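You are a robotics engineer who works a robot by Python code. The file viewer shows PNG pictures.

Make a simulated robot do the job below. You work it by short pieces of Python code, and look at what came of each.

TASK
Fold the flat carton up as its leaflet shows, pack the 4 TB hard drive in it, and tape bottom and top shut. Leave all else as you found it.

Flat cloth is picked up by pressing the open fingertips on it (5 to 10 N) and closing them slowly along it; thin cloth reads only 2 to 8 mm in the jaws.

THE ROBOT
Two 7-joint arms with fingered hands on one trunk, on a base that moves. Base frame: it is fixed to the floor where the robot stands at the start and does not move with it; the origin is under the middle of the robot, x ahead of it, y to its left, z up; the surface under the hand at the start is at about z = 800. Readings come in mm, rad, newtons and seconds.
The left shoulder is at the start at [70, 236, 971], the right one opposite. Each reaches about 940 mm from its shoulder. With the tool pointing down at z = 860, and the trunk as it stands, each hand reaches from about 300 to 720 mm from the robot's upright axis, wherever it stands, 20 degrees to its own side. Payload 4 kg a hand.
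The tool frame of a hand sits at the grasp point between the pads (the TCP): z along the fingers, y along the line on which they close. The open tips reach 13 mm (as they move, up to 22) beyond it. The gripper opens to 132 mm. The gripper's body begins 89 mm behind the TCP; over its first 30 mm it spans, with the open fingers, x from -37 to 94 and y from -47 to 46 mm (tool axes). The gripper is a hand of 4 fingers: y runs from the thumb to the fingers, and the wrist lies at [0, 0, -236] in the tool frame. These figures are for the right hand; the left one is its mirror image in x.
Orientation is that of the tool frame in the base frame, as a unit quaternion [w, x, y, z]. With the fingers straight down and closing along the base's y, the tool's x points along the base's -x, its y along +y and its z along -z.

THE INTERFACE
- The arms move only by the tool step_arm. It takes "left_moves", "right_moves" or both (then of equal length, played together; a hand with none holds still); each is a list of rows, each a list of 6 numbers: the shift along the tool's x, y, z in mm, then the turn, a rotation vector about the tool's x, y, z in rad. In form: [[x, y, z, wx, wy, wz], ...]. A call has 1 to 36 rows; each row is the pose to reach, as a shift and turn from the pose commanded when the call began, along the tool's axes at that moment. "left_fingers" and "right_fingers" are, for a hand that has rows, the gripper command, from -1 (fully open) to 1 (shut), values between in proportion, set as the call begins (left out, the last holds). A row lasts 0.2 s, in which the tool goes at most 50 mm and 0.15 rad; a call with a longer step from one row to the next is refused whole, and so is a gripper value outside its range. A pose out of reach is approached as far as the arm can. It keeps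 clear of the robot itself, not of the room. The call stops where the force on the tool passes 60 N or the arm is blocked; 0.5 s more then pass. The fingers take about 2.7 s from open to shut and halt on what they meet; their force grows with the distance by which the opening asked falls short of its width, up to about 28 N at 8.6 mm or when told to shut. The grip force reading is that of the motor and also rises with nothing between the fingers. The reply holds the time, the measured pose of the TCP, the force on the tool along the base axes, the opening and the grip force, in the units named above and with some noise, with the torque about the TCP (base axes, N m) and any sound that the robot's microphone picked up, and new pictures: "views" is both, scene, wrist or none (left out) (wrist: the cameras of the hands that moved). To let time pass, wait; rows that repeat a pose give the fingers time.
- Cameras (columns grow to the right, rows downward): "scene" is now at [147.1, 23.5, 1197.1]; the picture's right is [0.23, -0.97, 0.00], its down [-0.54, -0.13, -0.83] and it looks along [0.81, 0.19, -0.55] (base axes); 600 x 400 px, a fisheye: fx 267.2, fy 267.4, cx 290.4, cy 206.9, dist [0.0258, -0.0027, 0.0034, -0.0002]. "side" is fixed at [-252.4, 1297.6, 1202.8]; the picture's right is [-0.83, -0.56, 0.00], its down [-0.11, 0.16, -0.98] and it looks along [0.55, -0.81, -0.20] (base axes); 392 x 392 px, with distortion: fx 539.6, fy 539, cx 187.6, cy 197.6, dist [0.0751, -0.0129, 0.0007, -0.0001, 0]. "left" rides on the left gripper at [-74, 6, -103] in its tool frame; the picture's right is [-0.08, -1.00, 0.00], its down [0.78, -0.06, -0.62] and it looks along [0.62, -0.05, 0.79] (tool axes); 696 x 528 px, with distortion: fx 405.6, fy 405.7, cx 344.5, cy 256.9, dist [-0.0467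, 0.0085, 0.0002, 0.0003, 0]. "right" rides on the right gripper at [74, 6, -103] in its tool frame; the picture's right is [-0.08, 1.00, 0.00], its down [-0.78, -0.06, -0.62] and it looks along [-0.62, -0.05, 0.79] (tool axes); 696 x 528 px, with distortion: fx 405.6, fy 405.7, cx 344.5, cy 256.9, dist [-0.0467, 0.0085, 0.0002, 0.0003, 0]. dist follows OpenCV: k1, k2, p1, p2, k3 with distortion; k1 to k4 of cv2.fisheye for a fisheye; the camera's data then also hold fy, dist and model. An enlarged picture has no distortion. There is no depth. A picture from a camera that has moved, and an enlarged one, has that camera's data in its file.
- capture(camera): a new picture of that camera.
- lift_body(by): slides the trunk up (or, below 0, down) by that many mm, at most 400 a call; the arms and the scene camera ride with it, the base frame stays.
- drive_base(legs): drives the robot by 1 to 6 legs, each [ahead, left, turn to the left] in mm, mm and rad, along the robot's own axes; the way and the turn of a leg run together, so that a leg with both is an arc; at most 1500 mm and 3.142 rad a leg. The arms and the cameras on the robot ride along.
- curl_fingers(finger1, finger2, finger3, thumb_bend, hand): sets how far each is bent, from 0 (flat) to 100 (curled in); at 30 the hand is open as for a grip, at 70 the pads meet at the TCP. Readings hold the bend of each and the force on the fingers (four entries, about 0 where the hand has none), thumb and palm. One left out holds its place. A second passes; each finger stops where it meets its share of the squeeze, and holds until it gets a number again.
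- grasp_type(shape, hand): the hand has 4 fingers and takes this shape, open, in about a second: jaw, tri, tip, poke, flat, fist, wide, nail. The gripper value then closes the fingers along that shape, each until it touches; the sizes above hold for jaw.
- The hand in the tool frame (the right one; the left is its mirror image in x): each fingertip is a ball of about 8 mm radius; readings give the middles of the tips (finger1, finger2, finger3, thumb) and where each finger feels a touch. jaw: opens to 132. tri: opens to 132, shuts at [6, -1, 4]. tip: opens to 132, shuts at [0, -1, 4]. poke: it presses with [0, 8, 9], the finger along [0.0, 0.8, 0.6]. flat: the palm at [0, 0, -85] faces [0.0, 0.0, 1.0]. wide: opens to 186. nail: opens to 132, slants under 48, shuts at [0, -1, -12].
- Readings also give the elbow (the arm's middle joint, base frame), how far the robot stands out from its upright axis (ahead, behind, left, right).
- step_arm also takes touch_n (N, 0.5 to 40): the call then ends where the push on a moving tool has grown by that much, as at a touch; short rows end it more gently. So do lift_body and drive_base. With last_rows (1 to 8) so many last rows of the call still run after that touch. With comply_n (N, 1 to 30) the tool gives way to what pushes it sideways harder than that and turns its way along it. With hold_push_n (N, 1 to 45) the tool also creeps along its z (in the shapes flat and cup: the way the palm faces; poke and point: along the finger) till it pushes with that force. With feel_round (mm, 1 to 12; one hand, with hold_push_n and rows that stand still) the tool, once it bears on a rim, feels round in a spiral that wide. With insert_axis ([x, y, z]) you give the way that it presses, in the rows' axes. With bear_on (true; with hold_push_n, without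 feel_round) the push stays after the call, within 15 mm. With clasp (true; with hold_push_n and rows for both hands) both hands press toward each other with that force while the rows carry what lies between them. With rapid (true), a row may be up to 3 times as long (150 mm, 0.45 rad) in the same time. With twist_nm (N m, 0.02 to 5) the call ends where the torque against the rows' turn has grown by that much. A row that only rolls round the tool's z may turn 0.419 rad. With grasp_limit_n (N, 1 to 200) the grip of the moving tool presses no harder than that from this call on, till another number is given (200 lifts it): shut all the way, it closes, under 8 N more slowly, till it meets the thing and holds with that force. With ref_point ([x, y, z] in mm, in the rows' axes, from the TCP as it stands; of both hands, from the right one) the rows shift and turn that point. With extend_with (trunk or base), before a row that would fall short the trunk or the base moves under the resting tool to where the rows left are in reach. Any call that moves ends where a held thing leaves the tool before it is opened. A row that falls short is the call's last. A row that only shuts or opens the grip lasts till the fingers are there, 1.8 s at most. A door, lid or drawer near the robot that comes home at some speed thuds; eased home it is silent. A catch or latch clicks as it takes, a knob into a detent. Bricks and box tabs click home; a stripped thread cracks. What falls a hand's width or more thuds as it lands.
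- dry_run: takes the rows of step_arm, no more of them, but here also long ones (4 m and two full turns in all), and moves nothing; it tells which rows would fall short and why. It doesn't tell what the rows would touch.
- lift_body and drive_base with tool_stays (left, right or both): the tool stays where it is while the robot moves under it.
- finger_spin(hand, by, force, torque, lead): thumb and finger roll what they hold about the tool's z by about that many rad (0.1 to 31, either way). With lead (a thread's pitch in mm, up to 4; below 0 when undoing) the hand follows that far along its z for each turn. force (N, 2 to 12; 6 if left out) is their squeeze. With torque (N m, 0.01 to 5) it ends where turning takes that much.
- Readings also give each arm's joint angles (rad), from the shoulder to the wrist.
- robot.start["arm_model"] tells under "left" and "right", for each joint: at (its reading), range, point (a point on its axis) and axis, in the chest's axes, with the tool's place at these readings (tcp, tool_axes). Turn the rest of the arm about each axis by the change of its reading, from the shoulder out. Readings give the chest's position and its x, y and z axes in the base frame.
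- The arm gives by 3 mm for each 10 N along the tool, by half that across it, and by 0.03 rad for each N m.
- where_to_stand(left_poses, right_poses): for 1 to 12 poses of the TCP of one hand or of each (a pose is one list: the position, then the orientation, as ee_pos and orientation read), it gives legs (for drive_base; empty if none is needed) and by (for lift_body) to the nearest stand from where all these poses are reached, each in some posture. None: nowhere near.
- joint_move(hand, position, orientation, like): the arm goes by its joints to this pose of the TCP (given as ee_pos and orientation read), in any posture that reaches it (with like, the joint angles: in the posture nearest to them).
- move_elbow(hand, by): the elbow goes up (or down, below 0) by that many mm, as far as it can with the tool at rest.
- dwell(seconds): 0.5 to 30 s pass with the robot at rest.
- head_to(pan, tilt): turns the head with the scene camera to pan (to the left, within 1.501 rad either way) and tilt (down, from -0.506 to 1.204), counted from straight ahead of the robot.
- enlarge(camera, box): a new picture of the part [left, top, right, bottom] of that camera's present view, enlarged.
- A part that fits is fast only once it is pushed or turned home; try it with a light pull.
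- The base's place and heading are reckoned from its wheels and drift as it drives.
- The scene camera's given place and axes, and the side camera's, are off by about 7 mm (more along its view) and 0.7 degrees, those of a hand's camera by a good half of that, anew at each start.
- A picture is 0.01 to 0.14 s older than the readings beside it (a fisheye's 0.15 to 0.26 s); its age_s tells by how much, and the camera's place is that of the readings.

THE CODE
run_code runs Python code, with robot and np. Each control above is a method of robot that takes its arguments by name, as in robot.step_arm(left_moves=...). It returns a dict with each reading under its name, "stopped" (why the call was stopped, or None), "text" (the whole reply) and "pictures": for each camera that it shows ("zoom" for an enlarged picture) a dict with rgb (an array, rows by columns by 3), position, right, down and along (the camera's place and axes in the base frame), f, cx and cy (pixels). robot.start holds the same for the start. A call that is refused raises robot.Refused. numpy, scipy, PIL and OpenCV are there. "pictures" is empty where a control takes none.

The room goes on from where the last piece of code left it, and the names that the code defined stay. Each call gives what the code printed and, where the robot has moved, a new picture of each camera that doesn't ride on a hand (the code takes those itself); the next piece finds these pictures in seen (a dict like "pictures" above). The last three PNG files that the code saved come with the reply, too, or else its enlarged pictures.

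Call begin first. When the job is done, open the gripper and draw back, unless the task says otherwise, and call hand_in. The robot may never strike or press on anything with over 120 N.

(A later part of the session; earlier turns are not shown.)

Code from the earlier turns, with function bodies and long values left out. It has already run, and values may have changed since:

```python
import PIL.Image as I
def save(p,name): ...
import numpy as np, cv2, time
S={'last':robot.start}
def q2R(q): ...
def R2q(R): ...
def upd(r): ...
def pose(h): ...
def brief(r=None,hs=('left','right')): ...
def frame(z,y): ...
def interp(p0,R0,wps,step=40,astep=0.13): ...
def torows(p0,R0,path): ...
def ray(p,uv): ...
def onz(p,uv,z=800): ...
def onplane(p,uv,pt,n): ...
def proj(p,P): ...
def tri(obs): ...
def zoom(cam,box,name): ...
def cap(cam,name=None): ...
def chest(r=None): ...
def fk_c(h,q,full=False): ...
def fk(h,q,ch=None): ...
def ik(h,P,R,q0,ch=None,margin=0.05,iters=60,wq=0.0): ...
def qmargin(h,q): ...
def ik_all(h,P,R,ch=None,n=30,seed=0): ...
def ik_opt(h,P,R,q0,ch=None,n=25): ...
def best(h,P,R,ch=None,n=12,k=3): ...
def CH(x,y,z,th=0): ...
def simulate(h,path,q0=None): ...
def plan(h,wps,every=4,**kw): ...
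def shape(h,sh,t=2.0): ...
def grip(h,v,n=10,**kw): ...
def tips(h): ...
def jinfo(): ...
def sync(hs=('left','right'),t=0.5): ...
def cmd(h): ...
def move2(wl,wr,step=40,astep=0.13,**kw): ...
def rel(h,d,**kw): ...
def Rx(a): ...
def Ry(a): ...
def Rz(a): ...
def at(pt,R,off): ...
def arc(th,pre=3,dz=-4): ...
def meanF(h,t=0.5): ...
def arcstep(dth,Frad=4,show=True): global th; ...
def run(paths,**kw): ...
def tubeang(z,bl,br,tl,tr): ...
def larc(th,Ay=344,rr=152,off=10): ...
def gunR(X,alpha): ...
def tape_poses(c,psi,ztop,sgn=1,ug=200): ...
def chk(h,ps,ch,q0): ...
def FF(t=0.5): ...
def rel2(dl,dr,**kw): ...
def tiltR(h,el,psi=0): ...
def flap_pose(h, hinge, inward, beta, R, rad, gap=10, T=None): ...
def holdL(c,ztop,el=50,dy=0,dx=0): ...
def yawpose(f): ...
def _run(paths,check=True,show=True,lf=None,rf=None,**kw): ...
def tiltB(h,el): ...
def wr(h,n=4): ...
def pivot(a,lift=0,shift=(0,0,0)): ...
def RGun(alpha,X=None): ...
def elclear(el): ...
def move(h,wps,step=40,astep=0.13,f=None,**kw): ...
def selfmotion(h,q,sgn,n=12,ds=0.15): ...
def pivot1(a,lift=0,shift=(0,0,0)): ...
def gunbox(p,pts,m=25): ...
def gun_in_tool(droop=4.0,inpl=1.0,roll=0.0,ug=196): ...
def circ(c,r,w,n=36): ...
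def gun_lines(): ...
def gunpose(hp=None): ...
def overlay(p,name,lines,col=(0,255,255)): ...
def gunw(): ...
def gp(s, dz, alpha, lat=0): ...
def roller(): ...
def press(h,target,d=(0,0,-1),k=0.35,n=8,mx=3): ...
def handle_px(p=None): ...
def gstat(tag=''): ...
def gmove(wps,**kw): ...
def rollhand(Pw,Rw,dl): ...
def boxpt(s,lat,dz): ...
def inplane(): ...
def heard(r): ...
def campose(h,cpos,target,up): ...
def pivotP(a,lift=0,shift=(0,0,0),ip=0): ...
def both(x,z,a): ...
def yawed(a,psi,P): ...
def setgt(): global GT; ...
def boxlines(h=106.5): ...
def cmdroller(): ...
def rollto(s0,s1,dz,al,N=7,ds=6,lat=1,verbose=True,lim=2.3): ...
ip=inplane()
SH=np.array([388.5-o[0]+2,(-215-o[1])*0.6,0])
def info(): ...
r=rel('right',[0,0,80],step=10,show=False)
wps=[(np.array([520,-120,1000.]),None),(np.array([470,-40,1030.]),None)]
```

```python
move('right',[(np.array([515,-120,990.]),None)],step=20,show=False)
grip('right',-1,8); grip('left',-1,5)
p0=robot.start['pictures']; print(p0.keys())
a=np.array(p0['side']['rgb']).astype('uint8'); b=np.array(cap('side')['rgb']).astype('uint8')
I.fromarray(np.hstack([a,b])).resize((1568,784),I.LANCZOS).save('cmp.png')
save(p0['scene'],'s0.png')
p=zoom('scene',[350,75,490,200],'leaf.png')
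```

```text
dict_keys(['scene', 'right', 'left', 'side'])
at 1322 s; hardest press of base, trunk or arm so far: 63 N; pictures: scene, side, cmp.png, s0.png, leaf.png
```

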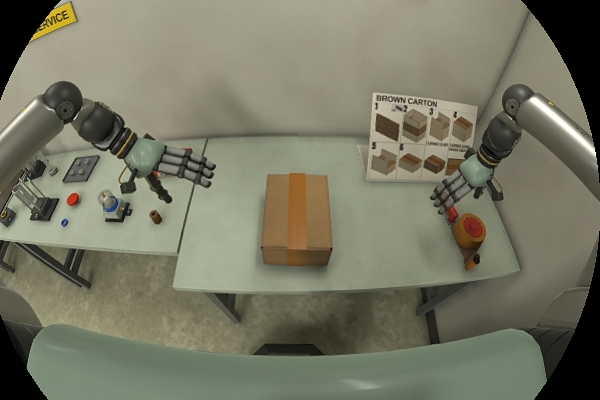

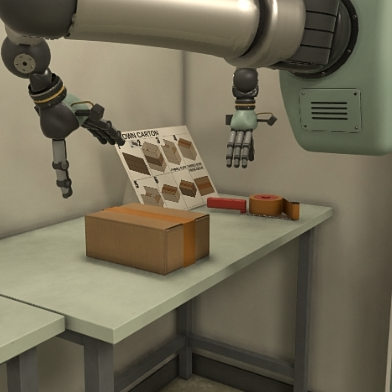

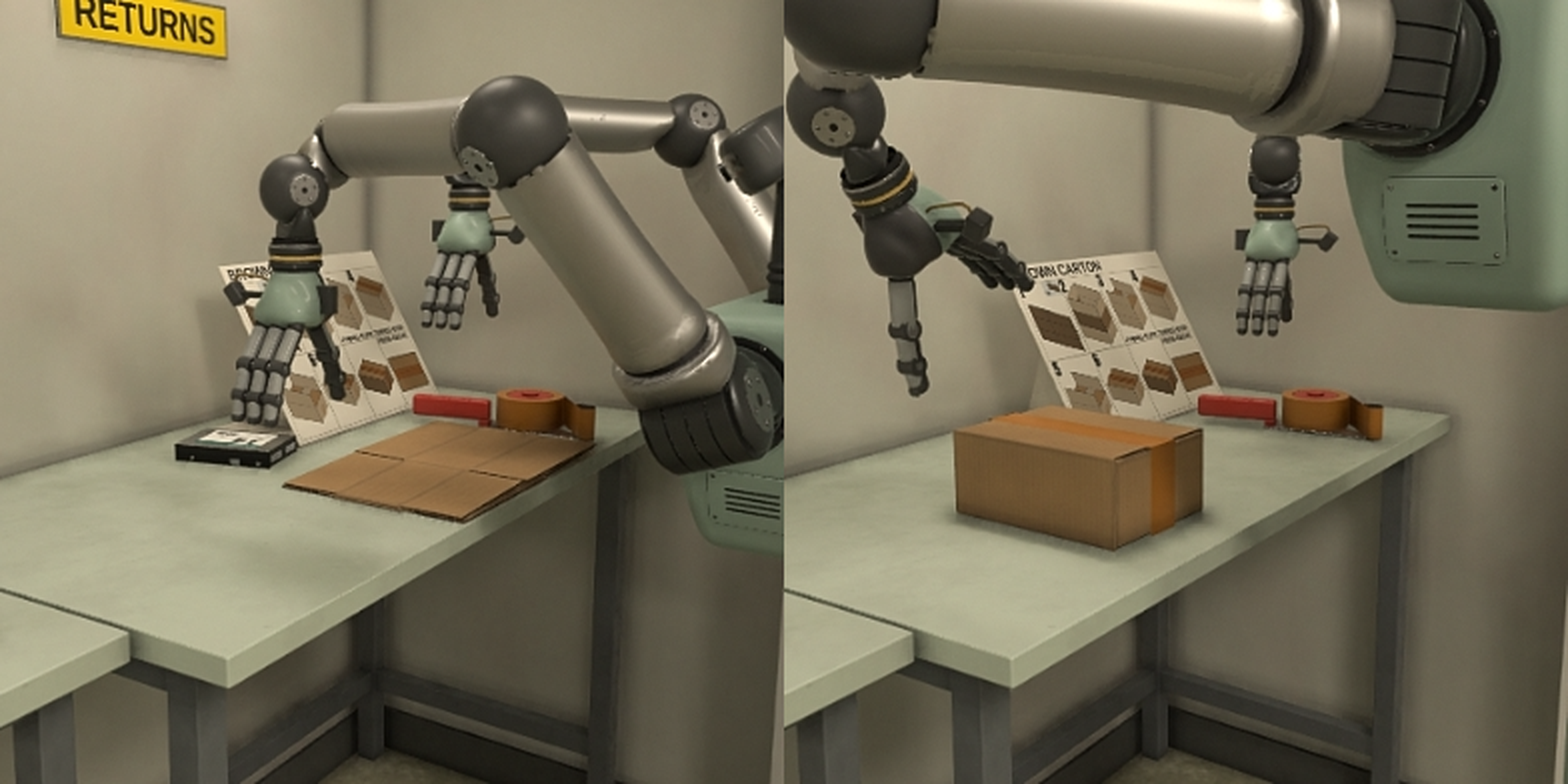

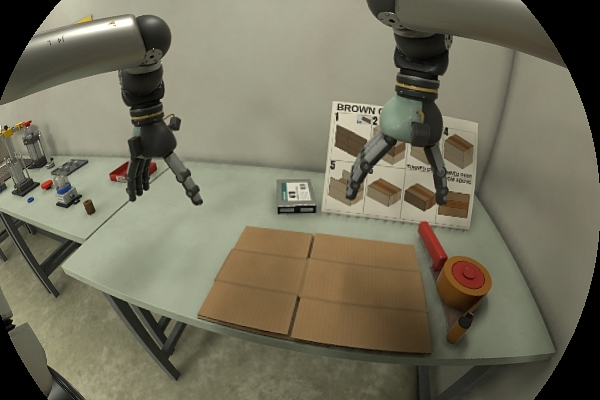

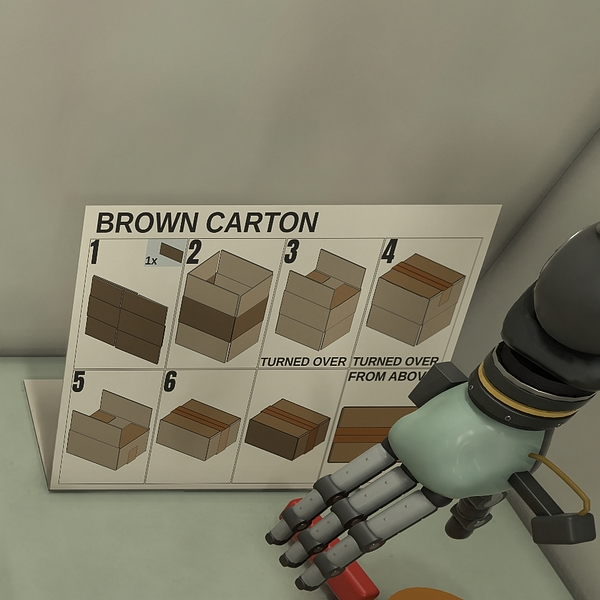

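```python
r=robot.dwell(seconds=10); print(heard(r), r['hardest press of base, trunk or arm so far'])
p=zoom('scene',[240,162,355,277],'zc.png'); p=zoom('side',[75,170,225,320],'zs.png')
```

```text
[] 63 N
at 1332 s; hardest press of base, trunk or arm so far: 63 N; pictures: scene, side, zc.png, zs.png
```

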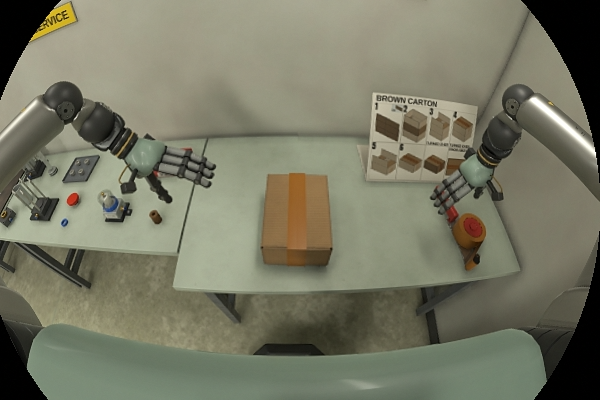

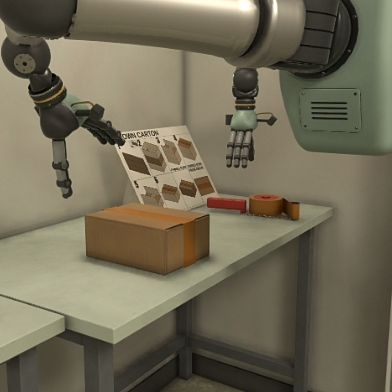

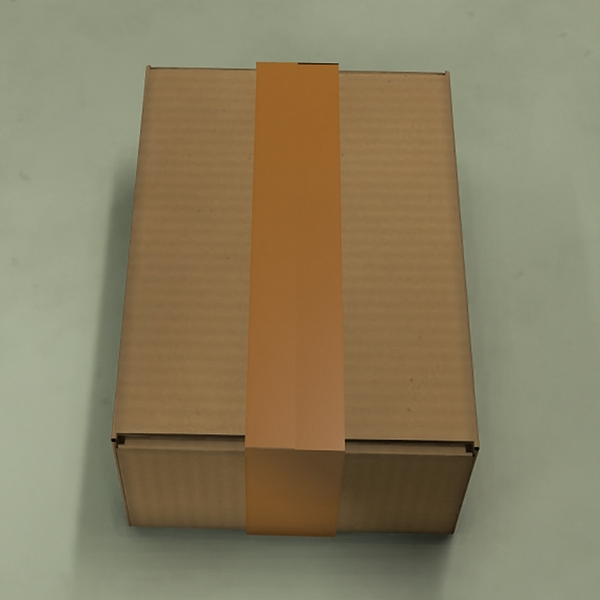

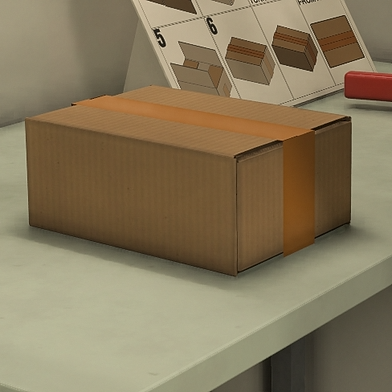

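Request:
hand_in()

```text
Handed in.
```

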